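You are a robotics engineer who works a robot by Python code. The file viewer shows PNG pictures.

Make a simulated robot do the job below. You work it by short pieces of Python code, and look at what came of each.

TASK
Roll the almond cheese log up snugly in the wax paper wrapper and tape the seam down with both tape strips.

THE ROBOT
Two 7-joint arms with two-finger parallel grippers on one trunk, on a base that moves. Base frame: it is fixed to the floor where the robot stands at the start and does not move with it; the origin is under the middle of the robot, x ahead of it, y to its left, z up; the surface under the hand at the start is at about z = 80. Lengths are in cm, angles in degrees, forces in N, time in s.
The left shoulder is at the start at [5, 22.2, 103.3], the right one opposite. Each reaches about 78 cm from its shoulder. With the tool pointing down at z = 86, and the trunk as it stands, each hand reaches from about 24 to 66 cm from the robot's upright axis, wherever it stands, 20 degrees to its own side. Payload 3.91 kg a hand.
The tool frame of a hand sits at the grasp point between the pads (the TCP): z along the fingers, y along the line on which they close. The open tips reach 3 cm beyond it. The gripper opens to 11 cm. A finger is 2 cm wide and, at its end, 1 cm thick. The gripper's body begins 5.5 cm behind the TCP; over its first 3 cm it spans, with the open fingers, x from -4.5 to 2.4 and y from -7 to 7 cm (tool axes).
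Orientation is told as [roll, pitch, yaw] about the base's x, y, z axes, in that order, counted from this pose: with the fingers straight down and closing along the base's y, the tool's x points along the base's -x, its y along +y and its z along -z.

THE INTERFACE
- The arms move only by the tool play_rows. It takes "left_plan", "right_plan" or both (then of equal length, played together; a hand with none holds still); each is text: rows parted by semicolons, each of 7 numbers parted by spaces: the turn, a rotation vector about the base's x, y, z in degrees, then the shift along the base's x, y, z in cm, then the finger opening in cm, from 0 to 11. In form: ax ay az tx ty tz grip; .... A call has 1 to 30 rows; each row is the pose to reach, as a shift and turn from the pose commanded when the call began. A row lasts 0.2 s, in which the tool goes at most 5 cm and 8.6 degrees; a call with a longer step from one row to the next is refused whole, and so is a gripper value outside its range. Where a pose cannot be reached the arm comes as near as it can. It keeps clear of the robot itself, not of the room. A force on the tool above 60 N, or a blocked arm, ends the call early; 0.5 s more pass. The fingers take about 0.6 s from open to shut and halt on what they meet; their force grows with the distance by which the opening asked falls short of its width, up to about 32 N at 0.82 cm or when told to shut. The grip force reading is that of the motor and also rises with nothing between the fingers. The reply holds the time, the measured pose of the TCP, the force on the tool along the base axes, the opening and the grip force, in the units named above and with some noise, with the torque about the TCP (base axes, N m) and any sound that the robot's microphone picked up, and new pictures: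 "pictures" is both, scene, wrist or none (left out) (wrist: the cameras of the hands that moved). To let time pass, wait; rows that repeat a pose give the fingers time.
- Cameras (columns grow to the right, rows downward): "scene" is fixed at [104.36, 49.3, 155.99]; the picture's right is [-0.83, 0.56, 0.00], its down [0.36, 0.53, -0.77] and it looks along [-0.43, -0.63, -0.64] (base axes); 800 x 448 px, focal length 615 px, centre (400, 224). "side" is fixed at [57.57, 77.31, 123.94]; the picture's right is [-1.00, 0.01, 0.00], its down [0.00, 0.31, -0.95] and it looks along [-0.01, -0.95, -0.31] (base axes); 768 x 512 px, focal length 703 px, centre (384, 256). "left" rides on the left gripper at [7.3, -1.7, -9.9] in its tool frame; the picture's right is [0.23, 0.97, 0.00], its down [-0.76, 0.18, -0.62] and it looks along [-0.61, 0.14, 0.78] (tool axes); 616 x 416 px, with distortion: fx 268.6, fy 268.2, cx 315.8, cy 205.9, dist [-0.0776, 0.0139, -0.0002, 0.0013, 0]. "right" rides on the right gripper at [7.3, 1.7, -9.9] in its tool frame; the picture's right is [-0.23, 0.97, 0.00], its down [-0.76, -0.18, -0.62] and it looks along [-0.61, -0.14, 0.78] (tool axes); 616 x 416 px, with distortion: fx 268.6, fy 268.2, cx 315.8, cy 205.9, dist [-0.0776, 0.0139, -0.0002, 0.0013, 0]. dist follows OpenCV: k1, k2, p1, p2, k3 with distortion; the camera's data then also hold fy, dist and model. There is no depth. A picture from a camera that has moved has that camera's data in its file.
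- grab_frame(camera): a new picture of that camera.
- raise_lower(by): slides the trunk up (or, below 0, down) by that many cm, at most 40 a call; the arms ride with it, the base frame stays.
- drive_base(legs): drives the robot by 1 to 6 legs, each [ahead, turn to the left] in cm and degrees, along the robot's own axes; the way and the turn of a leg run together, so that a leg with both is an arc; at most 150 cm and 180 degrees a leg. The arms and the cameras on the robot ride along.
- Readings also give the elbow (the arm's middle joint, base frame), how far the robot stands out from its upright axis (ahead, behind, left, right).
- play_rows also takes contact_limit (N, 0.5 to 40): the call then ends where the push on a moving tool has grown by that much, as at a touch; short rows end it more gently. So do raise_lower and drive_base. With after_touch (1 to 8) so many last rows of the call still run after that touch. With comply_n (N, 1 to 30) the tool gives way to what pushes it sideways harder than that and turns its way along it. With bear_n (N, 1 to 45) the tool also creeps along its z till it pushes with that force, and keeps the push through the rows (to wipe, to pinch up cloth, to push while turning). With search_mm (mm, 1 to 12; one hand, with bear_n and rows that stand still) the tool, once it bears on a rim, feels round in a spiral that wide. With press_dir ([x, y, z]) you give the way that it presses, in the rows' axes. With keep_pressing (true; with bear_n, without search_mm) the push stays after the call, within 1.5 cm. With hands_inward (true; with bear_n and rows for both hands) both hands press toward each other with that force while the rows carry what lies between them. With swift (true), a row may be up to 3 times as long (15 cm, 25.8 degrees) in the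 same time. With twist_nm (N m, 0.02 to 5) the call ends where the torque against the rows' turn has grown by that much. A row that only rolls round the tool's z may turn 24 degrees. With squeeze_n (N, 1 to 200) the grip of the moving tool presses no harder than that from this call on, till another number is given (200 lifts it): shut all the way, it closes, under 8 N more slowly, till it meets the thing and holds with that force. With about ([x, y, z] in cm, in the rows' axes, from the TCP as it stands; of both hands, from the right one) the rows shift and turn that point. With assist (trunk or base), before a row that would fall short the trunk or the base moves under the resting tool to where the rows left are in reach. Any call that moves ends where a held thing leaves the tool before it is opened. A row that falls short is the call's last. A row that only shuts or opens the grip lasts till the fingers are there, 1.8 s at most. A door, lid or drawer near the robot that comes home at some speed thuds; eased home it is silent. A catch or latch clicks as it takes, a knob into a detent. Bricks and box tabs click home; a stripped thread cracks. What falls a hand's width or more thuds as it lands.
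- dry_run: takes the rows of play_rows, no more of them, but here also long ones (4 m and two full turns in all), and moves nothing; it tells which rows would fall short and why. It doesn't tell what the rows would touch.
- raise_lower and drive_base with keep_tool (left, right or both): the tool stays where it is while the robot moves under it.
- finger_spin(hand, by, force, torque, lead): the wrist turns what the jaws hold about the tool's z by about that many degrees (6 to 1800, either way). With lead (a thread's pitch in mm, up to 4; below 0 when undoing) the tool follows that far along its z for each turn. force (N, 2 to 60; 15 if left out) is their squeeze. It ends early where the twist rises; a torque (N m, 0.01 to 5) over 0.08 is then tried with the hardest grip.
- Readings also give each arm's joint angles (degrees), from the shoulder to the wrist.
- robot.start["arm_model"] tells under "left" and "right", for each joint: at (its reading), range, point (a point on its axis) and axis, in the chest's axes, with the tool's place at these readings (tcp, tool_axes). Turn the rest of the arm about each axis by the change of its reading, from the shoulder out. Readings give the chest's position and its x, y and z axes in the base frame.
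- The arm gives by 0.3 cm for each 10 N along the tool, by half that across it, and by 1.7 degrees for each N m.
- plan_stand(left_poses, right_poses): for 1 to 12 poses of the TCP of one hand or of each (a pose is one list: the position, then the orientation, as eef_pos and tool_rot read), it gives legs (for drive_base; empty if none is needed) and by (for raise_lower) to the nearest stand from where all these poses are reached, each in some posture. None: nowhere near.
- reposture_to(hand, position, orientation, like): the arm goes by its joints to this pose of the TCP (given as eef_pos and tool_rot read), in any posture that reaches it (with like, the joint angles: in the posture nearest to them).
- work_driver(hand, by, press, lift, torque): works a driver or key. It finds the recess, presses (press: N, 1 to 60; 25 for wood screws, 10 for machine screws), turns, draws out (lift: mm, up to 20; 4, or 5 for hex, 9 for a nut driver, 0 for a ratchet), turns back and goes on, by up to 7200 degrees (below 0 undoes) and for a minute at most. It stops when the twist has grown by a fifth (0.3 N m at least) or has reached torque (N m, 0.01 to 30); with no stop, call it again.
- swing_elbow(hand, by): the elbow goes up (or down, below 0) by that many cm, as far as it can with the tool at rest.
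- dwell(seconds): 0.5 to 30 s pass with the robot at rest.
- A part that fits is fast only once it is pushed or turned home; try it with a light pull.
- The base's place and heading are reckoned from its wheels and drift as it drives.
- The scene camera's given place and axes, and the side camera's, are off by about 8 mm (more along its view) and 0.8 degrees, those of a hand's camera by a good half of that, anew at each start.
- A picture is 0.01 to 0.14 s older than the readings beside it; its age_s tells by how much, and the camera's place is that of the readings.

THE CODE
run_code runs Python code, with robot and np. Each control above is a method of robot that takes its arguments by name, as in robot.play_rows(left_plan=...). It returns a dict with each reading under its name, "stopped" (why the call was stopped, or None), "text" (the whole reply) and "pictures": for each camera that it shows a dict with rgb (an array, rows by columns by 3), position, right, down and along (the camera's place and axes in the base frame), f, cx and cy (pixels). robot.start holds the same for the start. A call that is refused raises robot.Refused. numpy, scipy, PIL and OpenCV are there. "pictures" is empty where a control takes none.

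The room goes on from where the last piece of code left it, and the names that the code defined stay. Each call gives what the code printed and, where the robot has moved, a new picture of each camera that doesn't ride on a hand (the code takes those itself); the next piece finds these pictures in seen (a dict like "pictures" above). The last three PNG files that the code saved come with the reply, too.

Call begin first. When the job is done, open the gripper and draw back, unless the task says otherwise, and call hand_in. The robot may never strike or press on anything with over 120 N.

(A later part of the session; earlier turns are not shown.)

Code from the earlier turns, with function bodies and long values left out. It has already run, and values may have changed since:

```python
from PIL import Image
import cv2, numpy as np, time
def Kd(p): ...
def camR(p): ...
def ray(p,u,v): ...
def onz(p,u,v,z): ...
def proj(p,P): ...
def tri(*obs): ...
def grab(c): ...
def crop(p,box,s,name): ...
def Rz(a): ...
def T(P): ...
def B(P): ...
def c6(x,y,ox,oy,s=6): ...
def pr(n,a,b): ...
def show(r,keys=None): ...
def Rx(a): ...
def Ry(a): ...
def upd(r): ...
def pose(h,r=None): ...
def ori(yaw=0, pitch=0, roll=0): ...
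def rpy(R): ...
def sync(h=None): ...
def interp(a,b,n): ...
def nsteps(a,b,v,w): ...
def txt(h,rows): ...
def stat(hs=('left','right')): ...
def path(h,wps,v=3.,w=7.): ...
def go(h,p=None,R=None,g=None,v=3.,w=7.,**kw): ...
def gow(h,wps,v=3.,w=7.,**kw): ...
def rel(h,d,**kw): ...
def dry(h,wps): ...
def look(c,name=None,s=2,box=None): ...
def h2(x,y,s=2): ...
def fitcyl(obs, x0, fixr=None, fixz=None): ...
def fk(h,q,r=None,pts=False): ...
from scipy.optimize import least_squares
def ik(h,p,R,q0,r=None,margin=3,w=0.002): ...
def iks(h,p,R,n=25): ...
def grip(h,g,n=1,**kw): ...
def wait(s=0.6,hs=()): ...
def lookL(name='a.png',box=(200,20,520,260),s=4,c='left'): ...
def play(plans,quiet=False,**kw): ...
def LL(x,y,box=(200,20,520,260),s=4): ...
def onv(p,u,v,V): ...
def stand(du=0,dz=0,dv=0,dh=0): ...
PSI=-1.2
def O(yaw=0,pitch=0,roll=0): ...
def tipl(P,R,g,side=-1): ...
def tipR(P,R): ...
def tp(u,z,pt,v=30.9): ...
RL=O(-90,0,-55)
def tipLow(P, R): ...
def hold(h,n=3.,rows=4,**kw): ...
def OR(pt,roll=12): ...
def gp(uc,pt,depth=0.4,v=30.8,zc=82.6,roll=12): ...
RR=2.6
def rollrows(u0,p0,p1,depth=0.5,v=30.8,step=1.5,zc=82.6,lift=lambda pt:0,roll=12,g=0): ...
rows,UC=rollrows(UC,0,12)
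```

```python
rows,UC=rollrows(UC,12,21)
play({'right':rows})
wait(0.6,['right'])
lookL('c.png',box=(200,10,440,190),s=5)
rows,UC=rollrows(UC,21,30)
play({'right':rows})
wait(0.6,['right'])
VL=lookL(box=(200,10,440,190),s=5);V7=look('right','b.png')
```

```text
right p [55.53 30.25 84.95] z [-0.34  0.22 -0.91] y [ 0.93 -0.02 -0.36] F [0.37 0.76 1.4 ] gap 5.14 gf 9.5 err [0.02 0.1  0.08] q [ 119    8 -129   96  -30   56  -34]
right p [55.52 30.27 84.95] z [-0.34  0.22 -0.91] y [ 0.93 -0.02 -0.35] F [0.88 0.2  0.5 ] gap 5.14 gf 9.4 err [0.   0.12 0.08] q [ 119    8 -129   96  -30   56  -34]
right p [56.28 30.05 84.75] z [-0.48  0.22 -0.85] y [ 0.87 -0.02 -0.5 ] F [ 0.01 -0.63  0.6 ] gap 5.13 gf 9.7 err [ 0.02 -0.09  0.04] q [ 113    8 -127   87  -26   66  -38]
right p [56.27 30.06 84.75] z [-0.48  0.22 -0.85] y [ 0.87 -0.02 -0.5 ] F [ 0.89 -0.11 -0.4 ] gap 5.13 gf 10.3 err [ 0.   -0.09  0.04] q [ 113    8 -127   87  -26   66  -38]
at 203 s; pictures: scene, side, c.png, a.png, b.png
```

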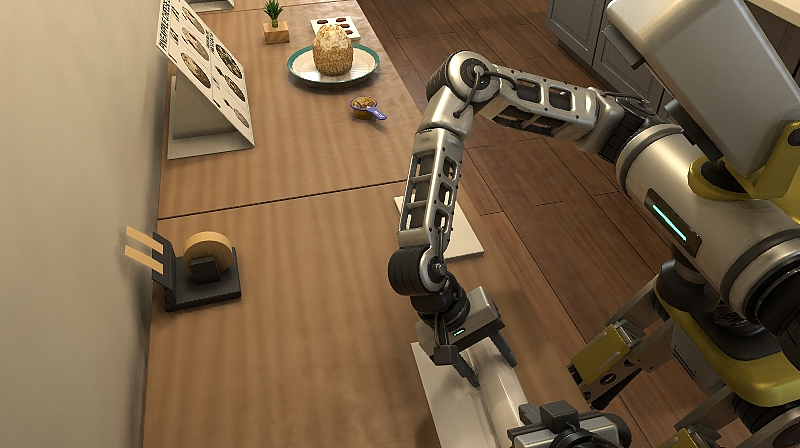

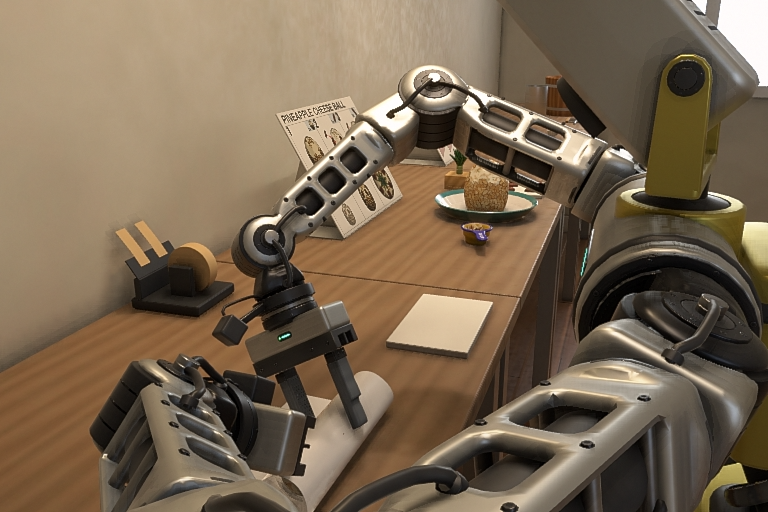

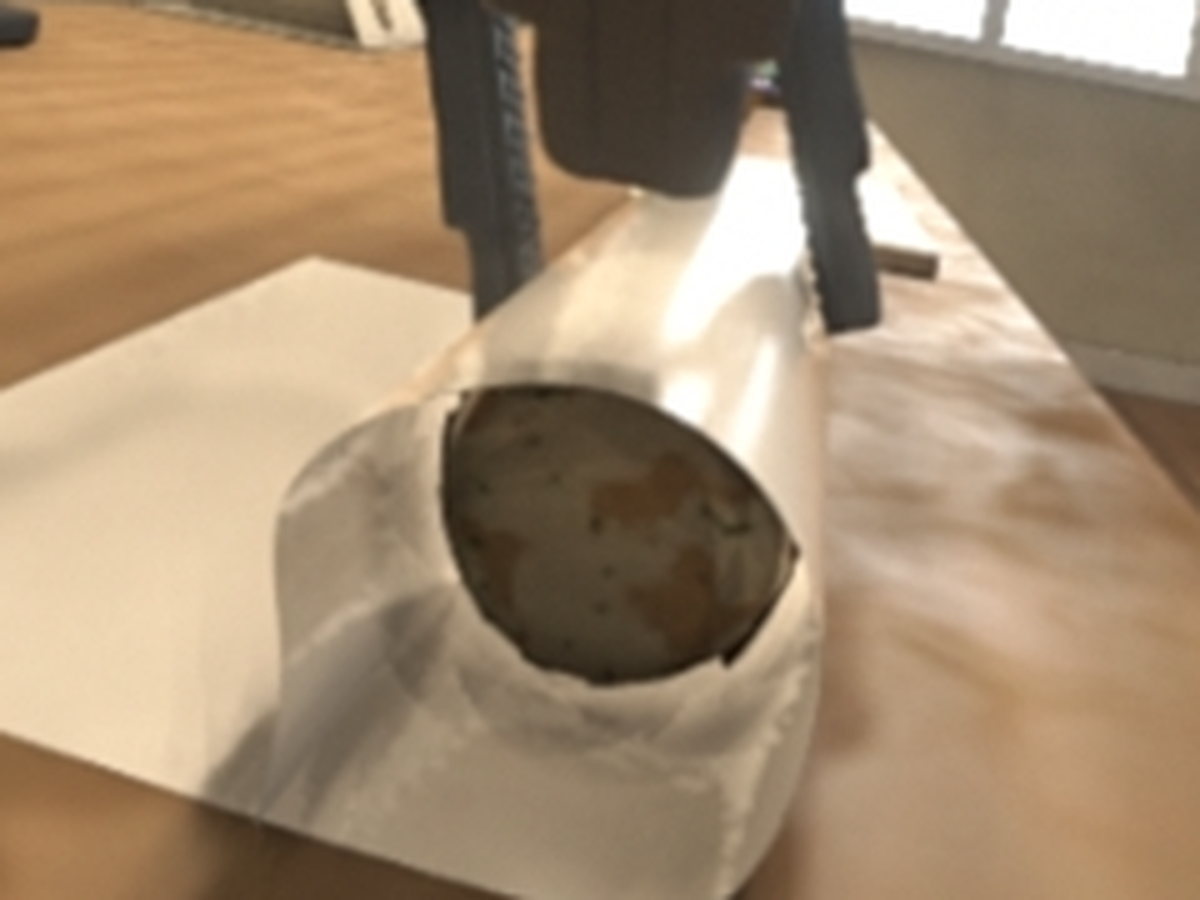

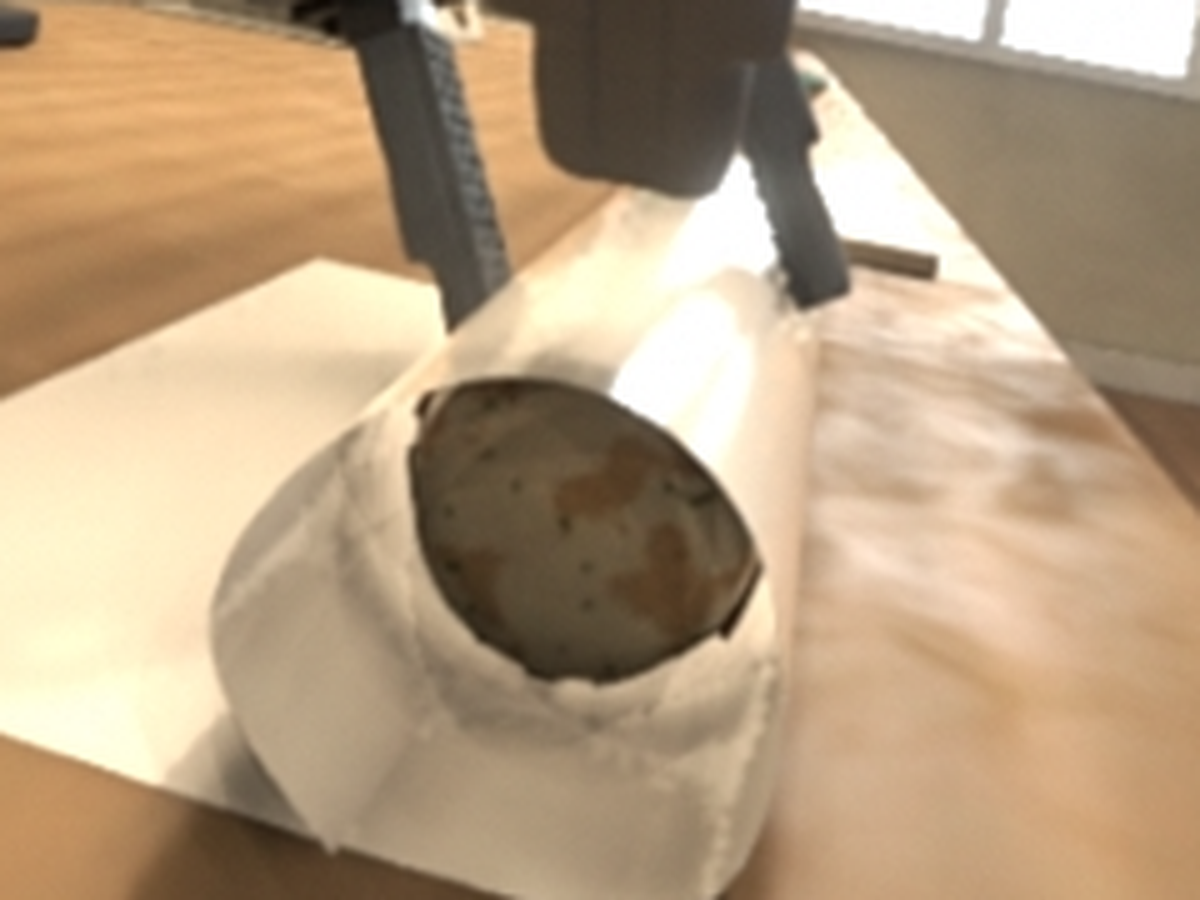

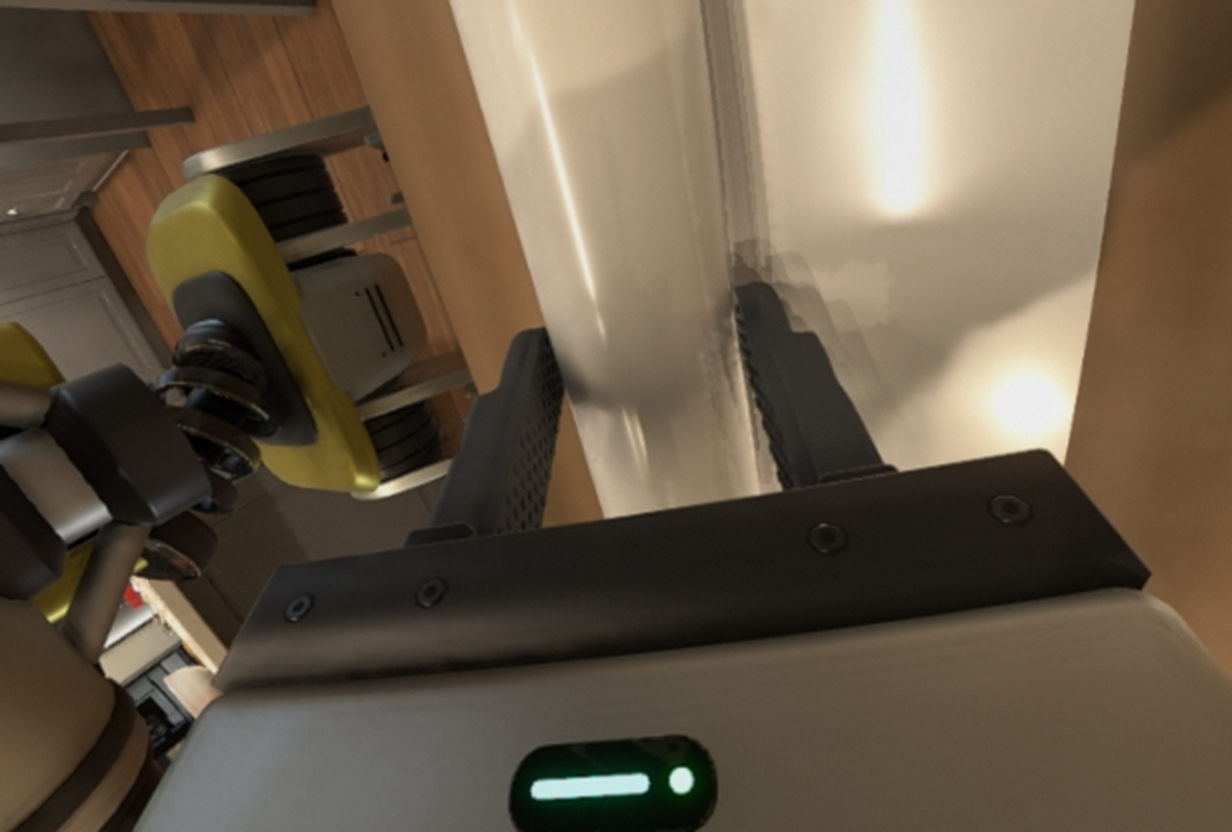

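```python
rows,UC=rollrows(UC,30,37,lift=lambda pt:max(0,(pt-32)*0.04))
play({'right':rows})
wait(0.6,['right'])
VL=lookL(box=(200,10,440,190),s=5);V7=look('right','b.png')
crop(grab('scene'),(400,280,600,448),5,'c.png');print(UC)
```

```text
right p [56.89 30.12 84.87] z [-0.58  0.22 -0.78] y [ 0.8  -0.02 -0.6 ] F [-0.26  0.76  0.1 ] gap 5.13 gf 9.7 err [ 0.06 -0.02  0.13] q [ 109    7 -126   79  -23   74  -40]
right p [56.85 30.11 84.82] z [-0.58  0.22 -0.78] y [ 0.8  -0.02 -0.6 ] F [0.18 0.7  0.5 ] gap 5.13 gf 9.6 err [ 0.02 -0.03  0.08] q [ 109    7 -126   79  -23   74  -40]
55.379006740418546
at 205 s; pictures: scene, side, a.png, b.png, c.png
```

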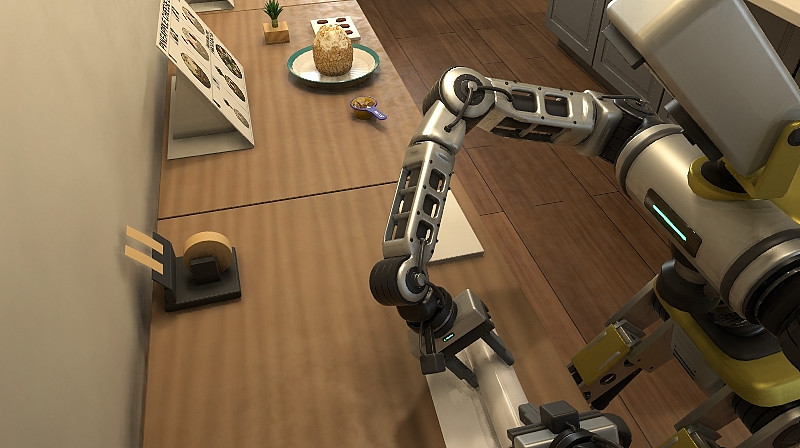

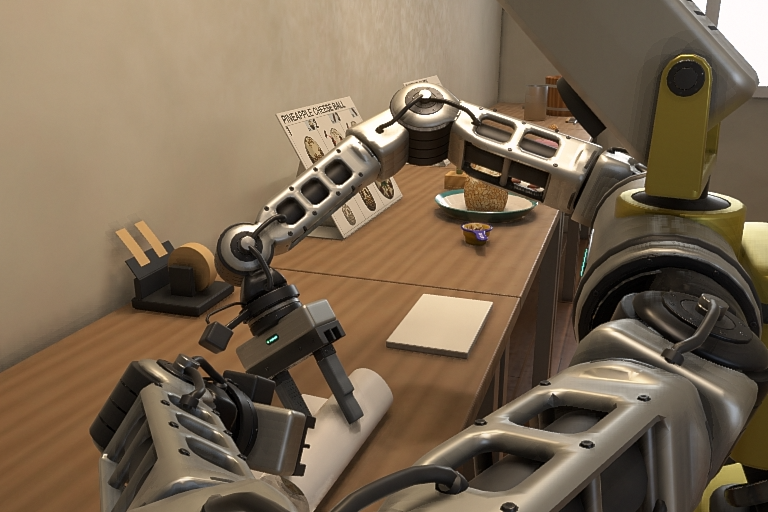

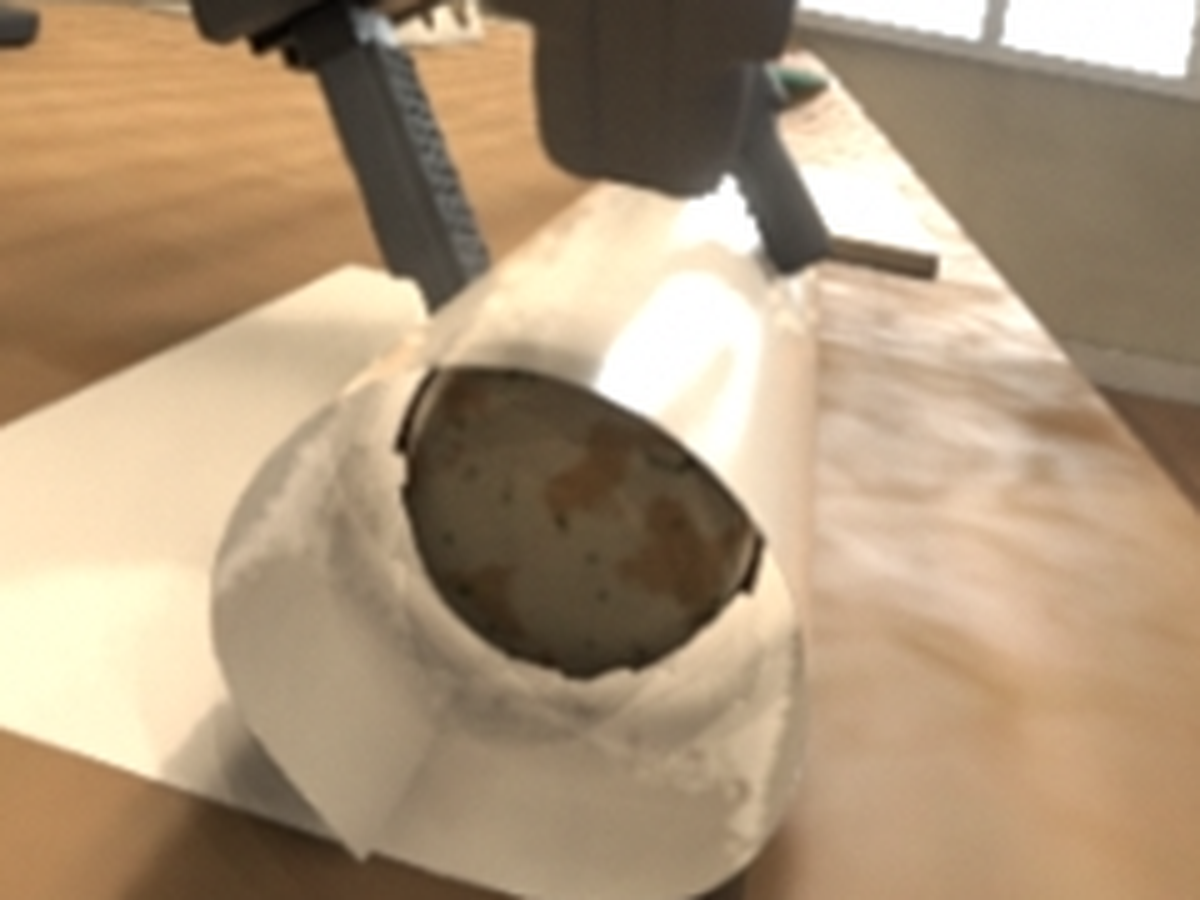

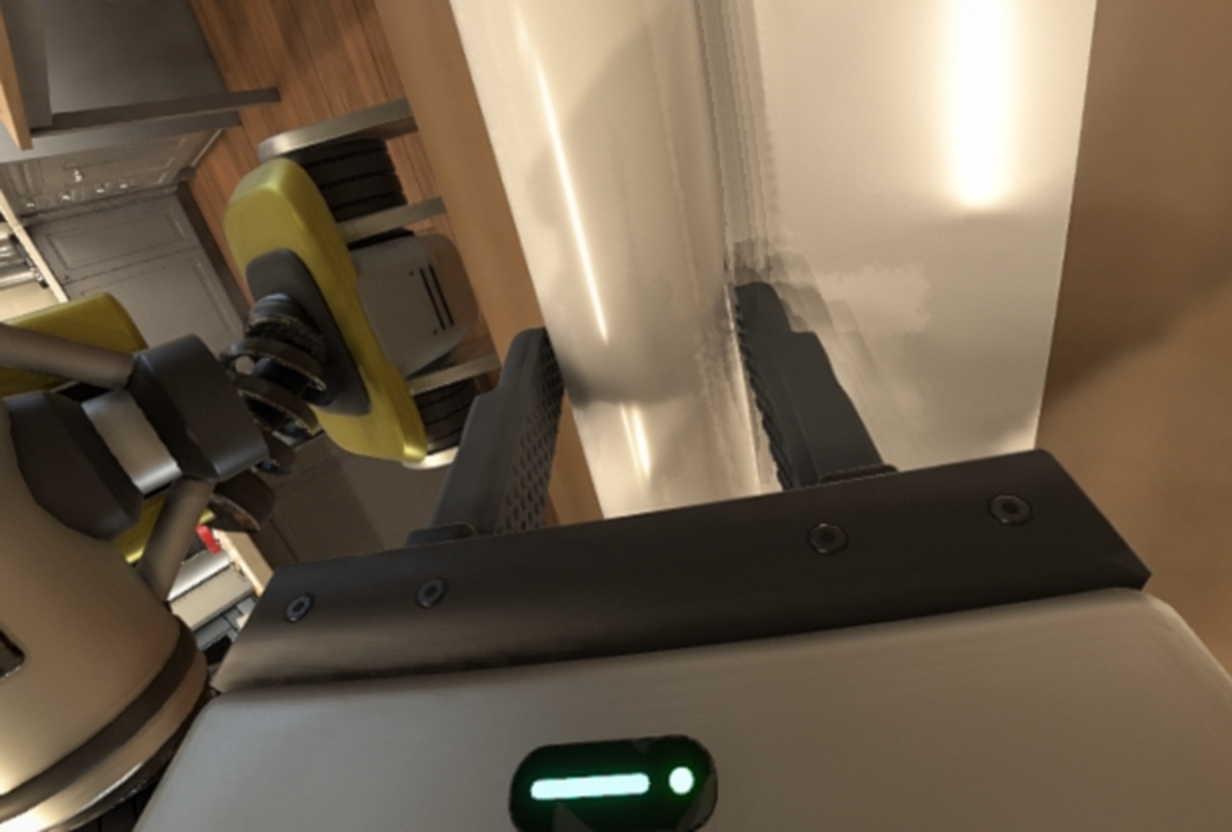

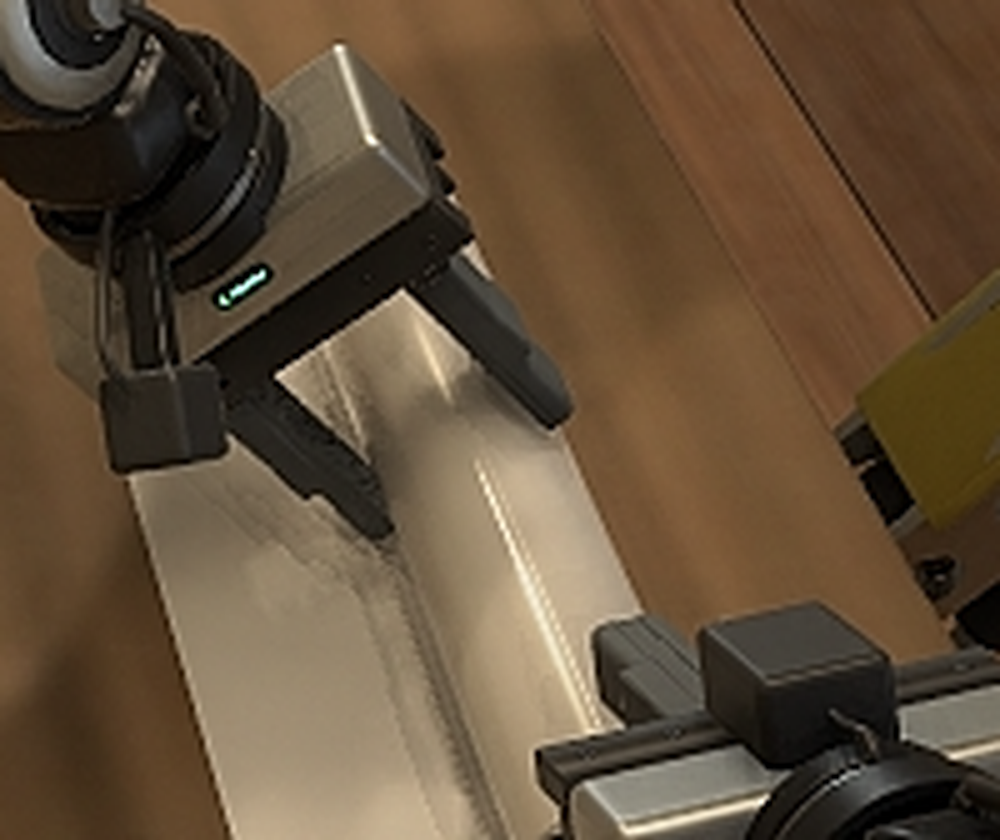

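```python
bx=(200,10,440,190)
def fitend(p,pts,V=39.5):
    X=np.array([onv(p,*q,V) for q in pts])[:,[0,2]]
    s=least_squares(lambda x:np.hypot(X[:,0]-x[0],X[:,1]-x[1])-x[2],[X[:,0].mean(),82.6,2.3]);return s.x
print(fitend(VL,[LL(*q,bx,5) for q in [(410,470),(430,570),(490,640),(580,675),(680,645),(740,585)]]))
print('corner',T(onz(VL,*LL(364,860,bx,5),80.05)),'far right',T(onz(VL,*LL(350,265,bx,5),80.09)))
print([T(onz(V7,*h2(*q),80.09)) for q in [(1097,3),(1066,240),(1035,448)]])
print(fitcyl([(V7,*h2(*q)) for q in [(455,10),(520,240),(600,512)]],[55.3,0,82.5,2.3,30.8],fixz=82.6,fixr=2.55))
```

```text
[54.81 82.66  2.13]
corner [55.97 43.06 80.05] far right [63.28 20.76 80.09]
[array([64.52, 35.75, 80.09]), array([64.3 , 31.94, 80.09]), array([64.08, 27.26, 80.09])]
(array([55.62,  0.04, 82.5 ,  2.3 ]), array([-0.,  0., -0.]))
at 205 s; pictures: none, as the robot has not moved
```

```python
from PIL import ImageDraw
def over(p,curves,box,s,name,rot=True):
    im=Image.fromarray(p['rgb']).crop(box); im=im.resize((int(im.width*s),int(im.height*s)),Image.LANCZOS); d=ImageDraw.Draw(im)
    for P,col in curves:
        uv=(proj(p,B(P))+.5-np.array(box[:2]))*s-.5
        if len(uv)==1: x,y=uv[0]; d.ellipse([x-3,y-3,x+3,y+3],outline=col)
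        else: d.line([tuple(q) for q in uv],fill=col,width=1)
    (im.rotate(180) if rot else im).save(name)
def circ(u,v,z,r): 
    a=np.linspace(0,2*np.pi,73); return np.c_[u+r*np.sin(a),v+0*a,z+r*np.cos(a)]
VL=grab('left')
over(VL,[(circ(54.81,39.5,82.66,2.4),'red'),(circ(54.9,43.0,82.66,2.55),'blue')],(200,0,440,190),5,'a.png')
```

```text
at 205 s; pictures: a.png
```

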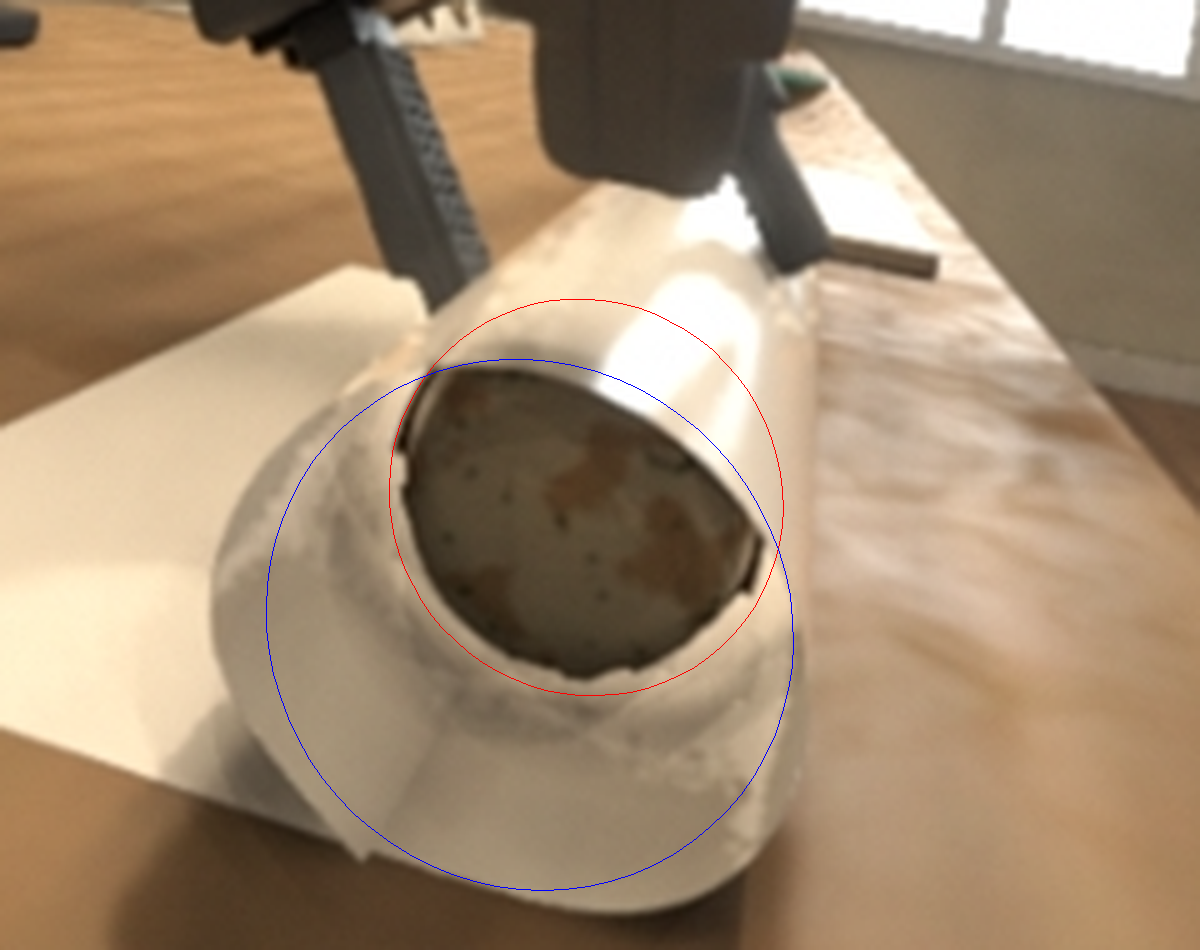

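```python
def pin(uc,v=36.8,z=85.0,n=4,g=1.6):
    gow('left',[(tipLow([uc,v,z+1.5],RL),RL,g)],v=1,w=4,quiet=True)
    gow('left',[(tipLow([uc,v,z+0.25],RL),RL,g)],v=0.3,w=4,quiet=True)
    hold('left',n,rows=6)
    p,R=pose('left');print('pin tip',p+3*R[:,2]+R[:,0])
pin(55.3)
wait(0.6,['left','right'])
VL=lookL(box=(170,0,470,200),s=4);V7=look('right','b.png')
```

```text
left p [55.29 38.85 87.49] z [-0.02 -0.82 -0.57] y [ 1.   -0.02  0.  ] F [-0.34 -0.23  3.3 ] gap 1.57 gf 0.0 err [0. 0. 0.] q [ 104   64 -117  122  -41   36  114]
pin tip [55.24 36.96 84.95]
left p [55.29 38.85 87.5 ] z [-0.02 -0.82 -0.57] y [ 1.   -0.02  0.  ] F [0.18 0.38 4.1 ] gap 1.57 gf 0.0 err [0.   0.   0.01] q [ 104   64 -117  122  -41   36  114]
right p [56.8  30.19 84.77] z [-0.58  0.22 -0.78] y [ 0.8  -0.02 -0.6 ] F [-0.25  0.12  0.  ] gap 5.13 gf 9.3 err [-0.03  0.05  0.03] q [ 109    7 -126   79  -23   74  -40]
at 209 s; pictures: scene, side, a.png, b.png
```

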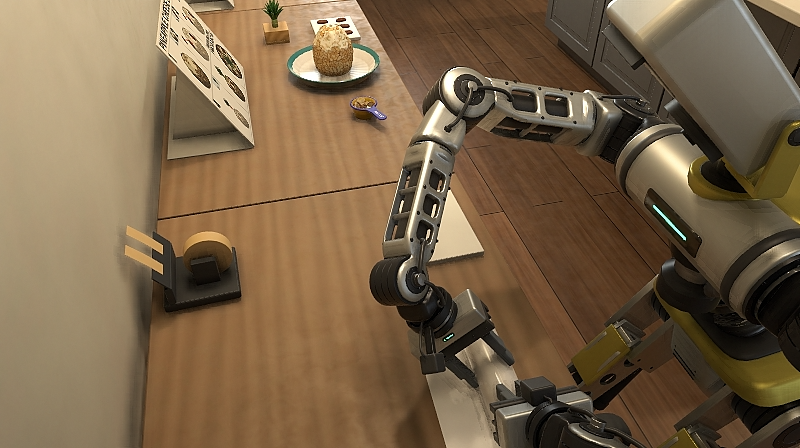

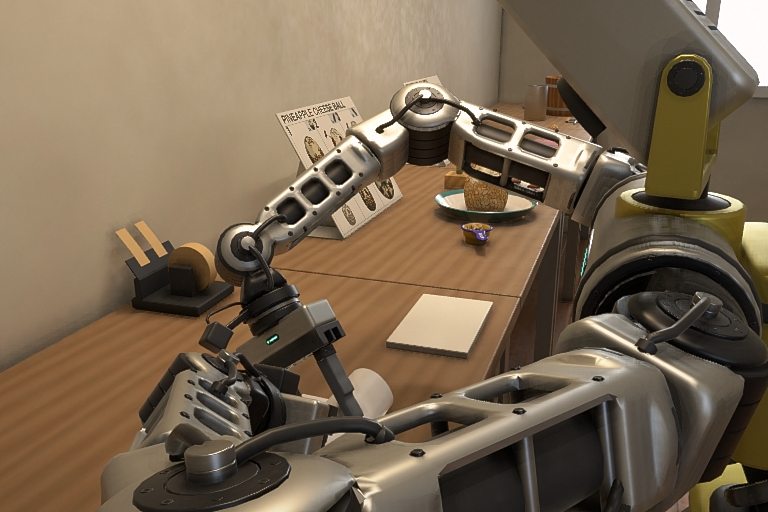

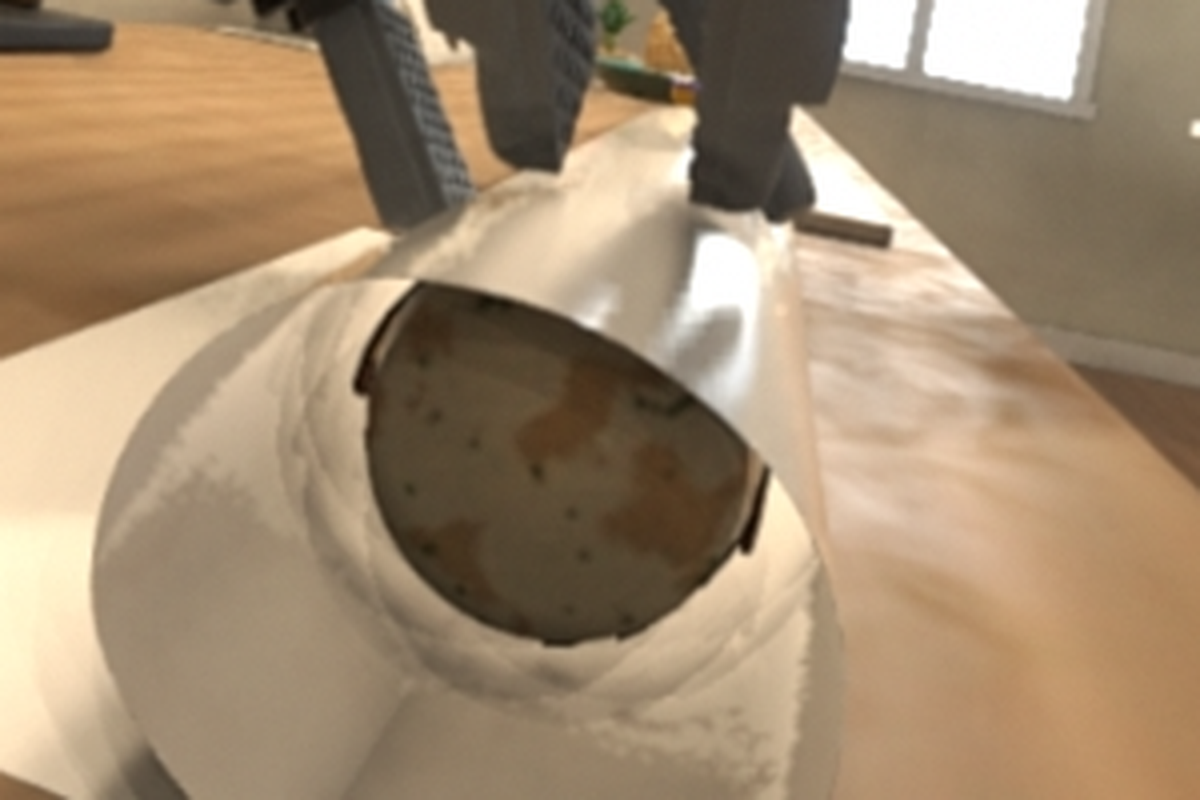

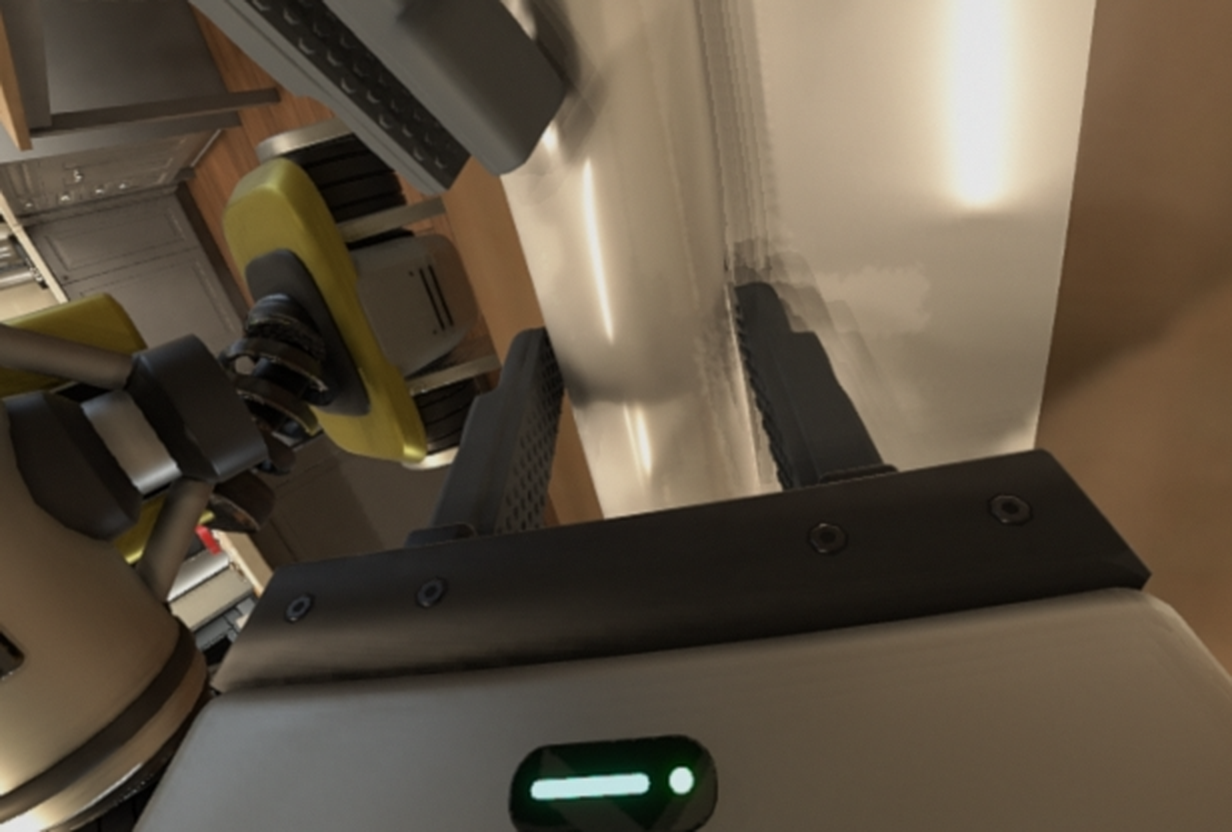

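```python
UC=55.25
def swing(p0,p1,d0,d1,g,zc0=82.6,zc1=82.6,v=30.8,step=3):
    n=max(2,int(np.ceil(abs(p1-p0)/step)))
    return [(*gp(UC,p0+(p1-p0)*t,d0+(d1-d0)*t,v,zc0+(zc1-zc0)*t),g) for t in np.arange(1,n+1)/n]
grip('right',5.7,2)
lookL('c.png',box=(170,0,470,200),s=4)
play({'right':swing(37,5,0.5,0.9,5.7,82.8,82.65,step=2)})
wait(0.6,['left','right'])
VL=lookL(box=(170,0,470,200),s=4);V7=look('right','b.png')
```

```text
right p [56.81 30.18 84.92] z [-0.58  0.22 -0.78] y [ 0.8  -0.02 -0.6 ] F [-0.75 -0.9   4.1 ] gap 6.07 gf 0.1 err [-0.02  0.04  0.18] q [ 109    7 -126   79  -23   75  -40]
right p [55.46 30.09 84.81] z [-0.08  0.21 -0.97] y [ 1.   -0.02 -0.09] F [ 0.79 -0.15 -0.4 ] gap 5.67 gf 0.1 err [ 0.05 -0.08  0.13] q [ 129    4 -134  107  -39   39  -26]
left p [55.28 38.83 87.47] z [-0.02 -0.82 -0.57] y [ 1.   -0.02 -0.  ] F [0.57 0.2  3.4 ] gap 1.58 gf 0.2 err [-0.01 -0.01 -0.02] q [ 104   64 -117  122  -42   36  114]
right p [55.48 30.11 84.83] z [-0.08  0.21 -0.97] y [ 1.   -0.02 -0.09] F [ 0.04 -0.73  0.9 ] gap 5.67 gf 0.0 err [ 0.06 -0.06  0.15] q [ 129    4 -134  107  -39   39  -26]
at 215 s; pictures: scene, side, c.png, a.png, b.png
```

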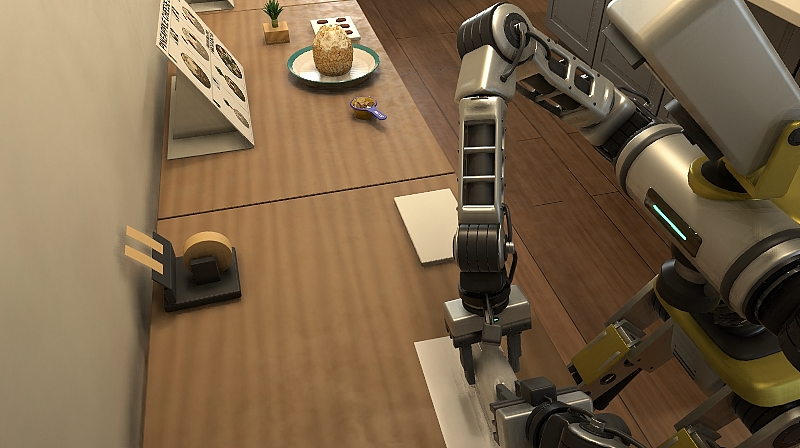

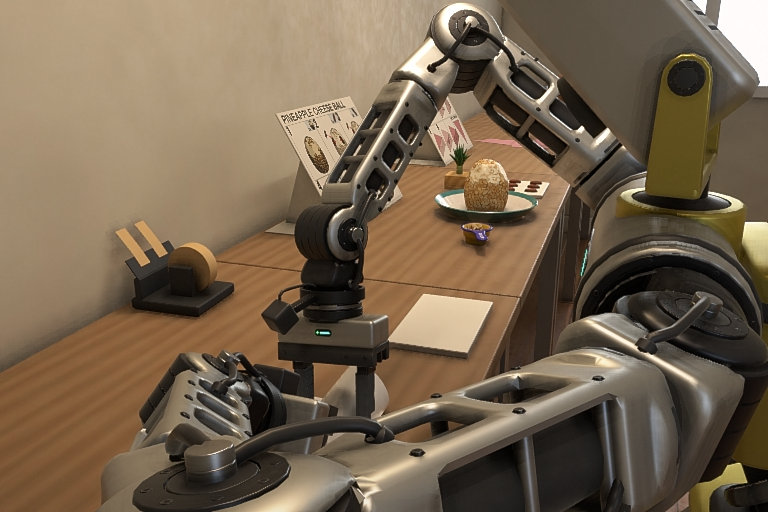

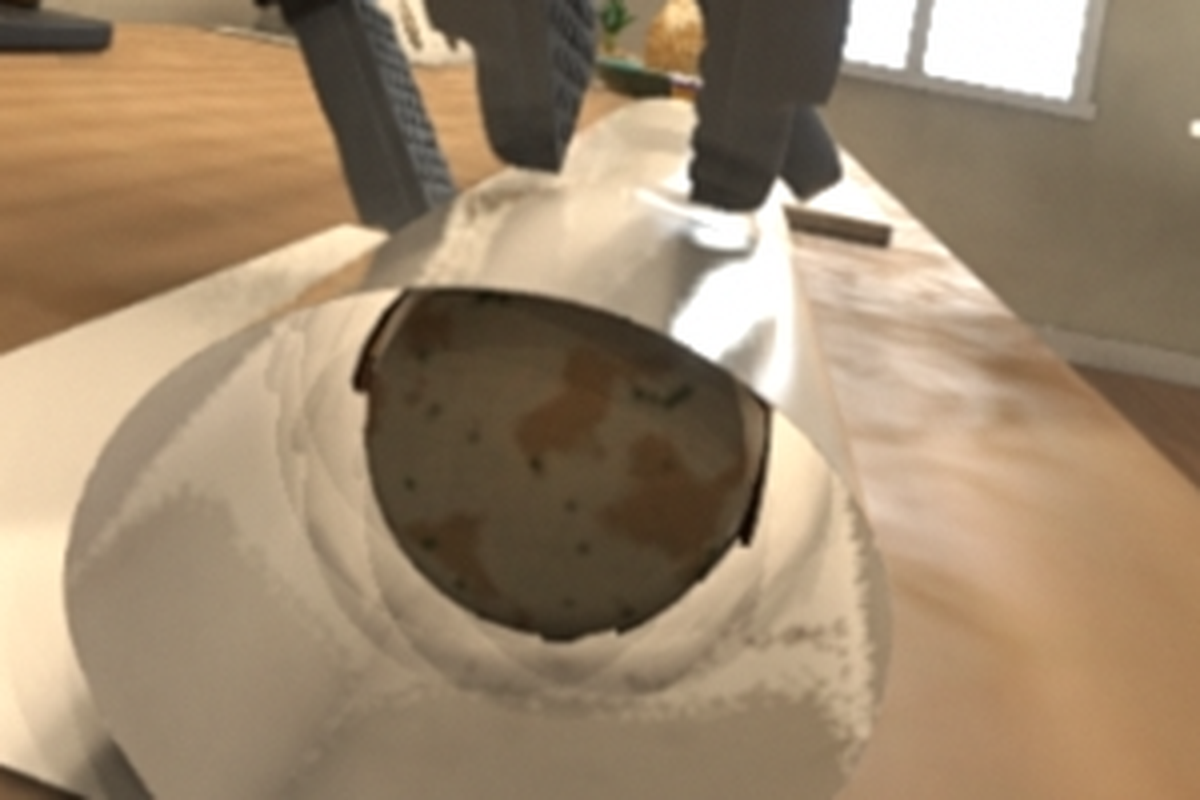

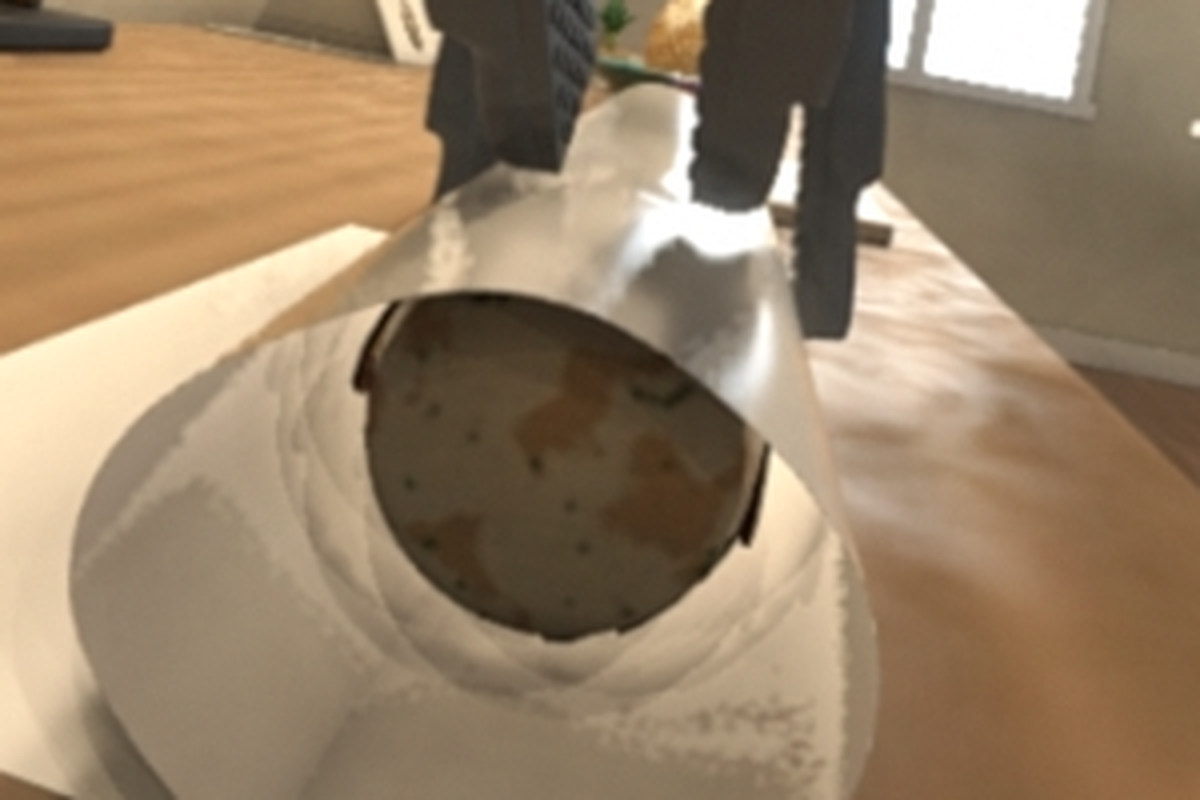

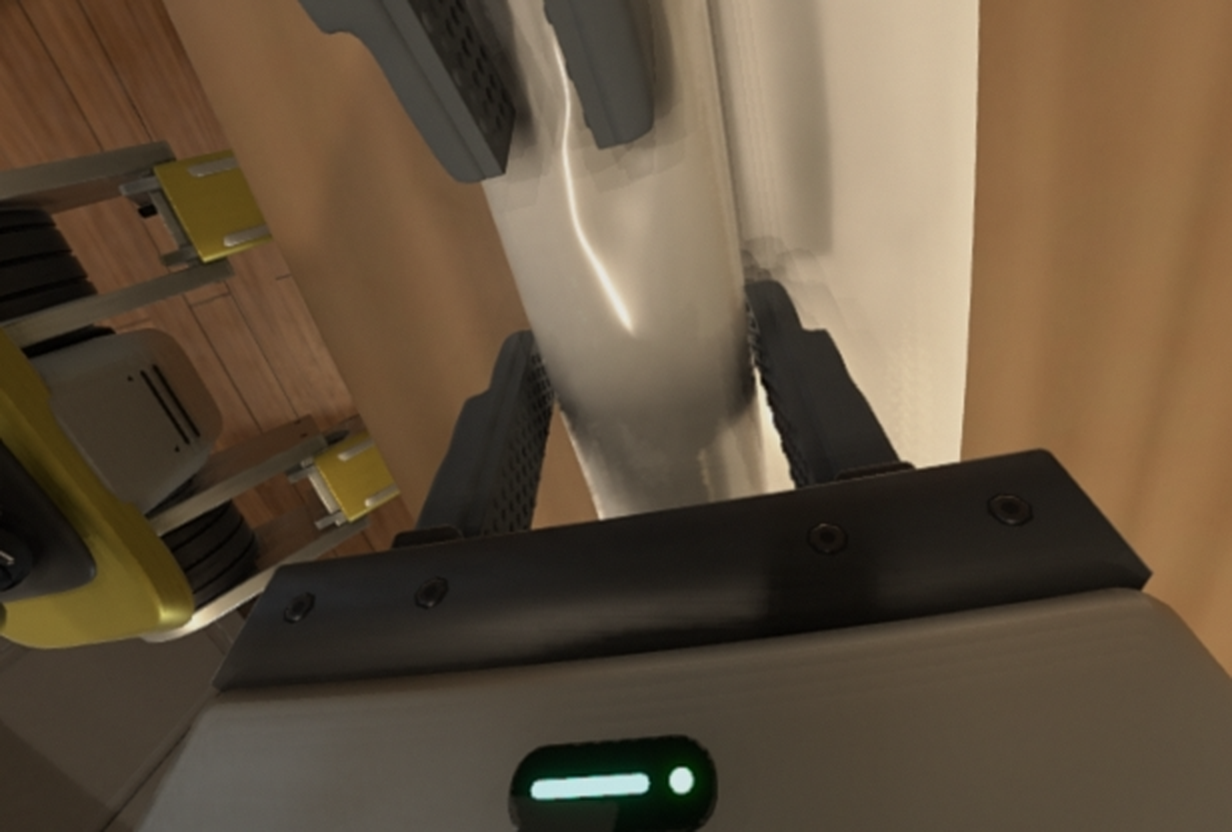

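```python
def unpin(back=4.5,du=0.8):
    sync('left');p,R=pose('left');t=p+3*R[:,2]+R[:,0]
    go('left',tipLow(t+[0,0,0.9],RL),RL,v=0.3,quiet=True)
    go('left',tipLow([t[0]+du,t[1]+back,87.0],RL),RL,v=1,quiet=True)
grip('right',0,squeeze_n=10)
wait(0.6,['right'])
unpin(5.5)
wait(0.5)
lookL('c.png',box=(170,0,470,200),s=4)
rows,UC=rollrows(UC,5,29,depth=0.9,zc=82.6)
play({'right':rows})
wait(0.6,['right']);print(UC)
VL=lookL(box=(170,0,470,200),s=4);V7=look('right','b.png')
```

```text
right p [55.45 30.11 84.83] z [-0.08  0.21 -0.97] y [ 1.   -0.02 -0.09] F [ 0.03 -0.09 -0.6 ] gap 5.08 gf 8.7 err [ 0.04 -0.06  0.15] q [ 129    4 -134  107  -39   39  -26]
right p [55.45 30.11 84.83] z [-0.09  0.21 -0.97] y [ 1.   -0.02 -0.09] F [ 0.25 -0.12 -0.2 ] gap 5.08 gf 8.9 err [ 0.04 -0.06  0.15] q [ 129    4 -134  107  -39   39  -26]
right p [57.32 30.21 84.47] z [-0.47  0.22 -0.86] y [ 0.88 -0.02 -0.48] F [0.25 0.51 4.  ] gap 5.12 gf 9.8 err [0.   0.08 0.09] q [ 112    7 -128   84  -27   67  -39]
right p [57.32 30.21 84.47] z [-0.47  0.22 -0.86] y [ 0.88 -0.02 -0.48] F [-0.11  0.92  3.5 ] gap 5.12 gf 9.9 err [0.   0.08 0.09] q [ 112    7 -128   84  -27   67  -39]
56.339085453244465
at 224 s; pictures: scene, side, c.png, a.png, b.png
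```

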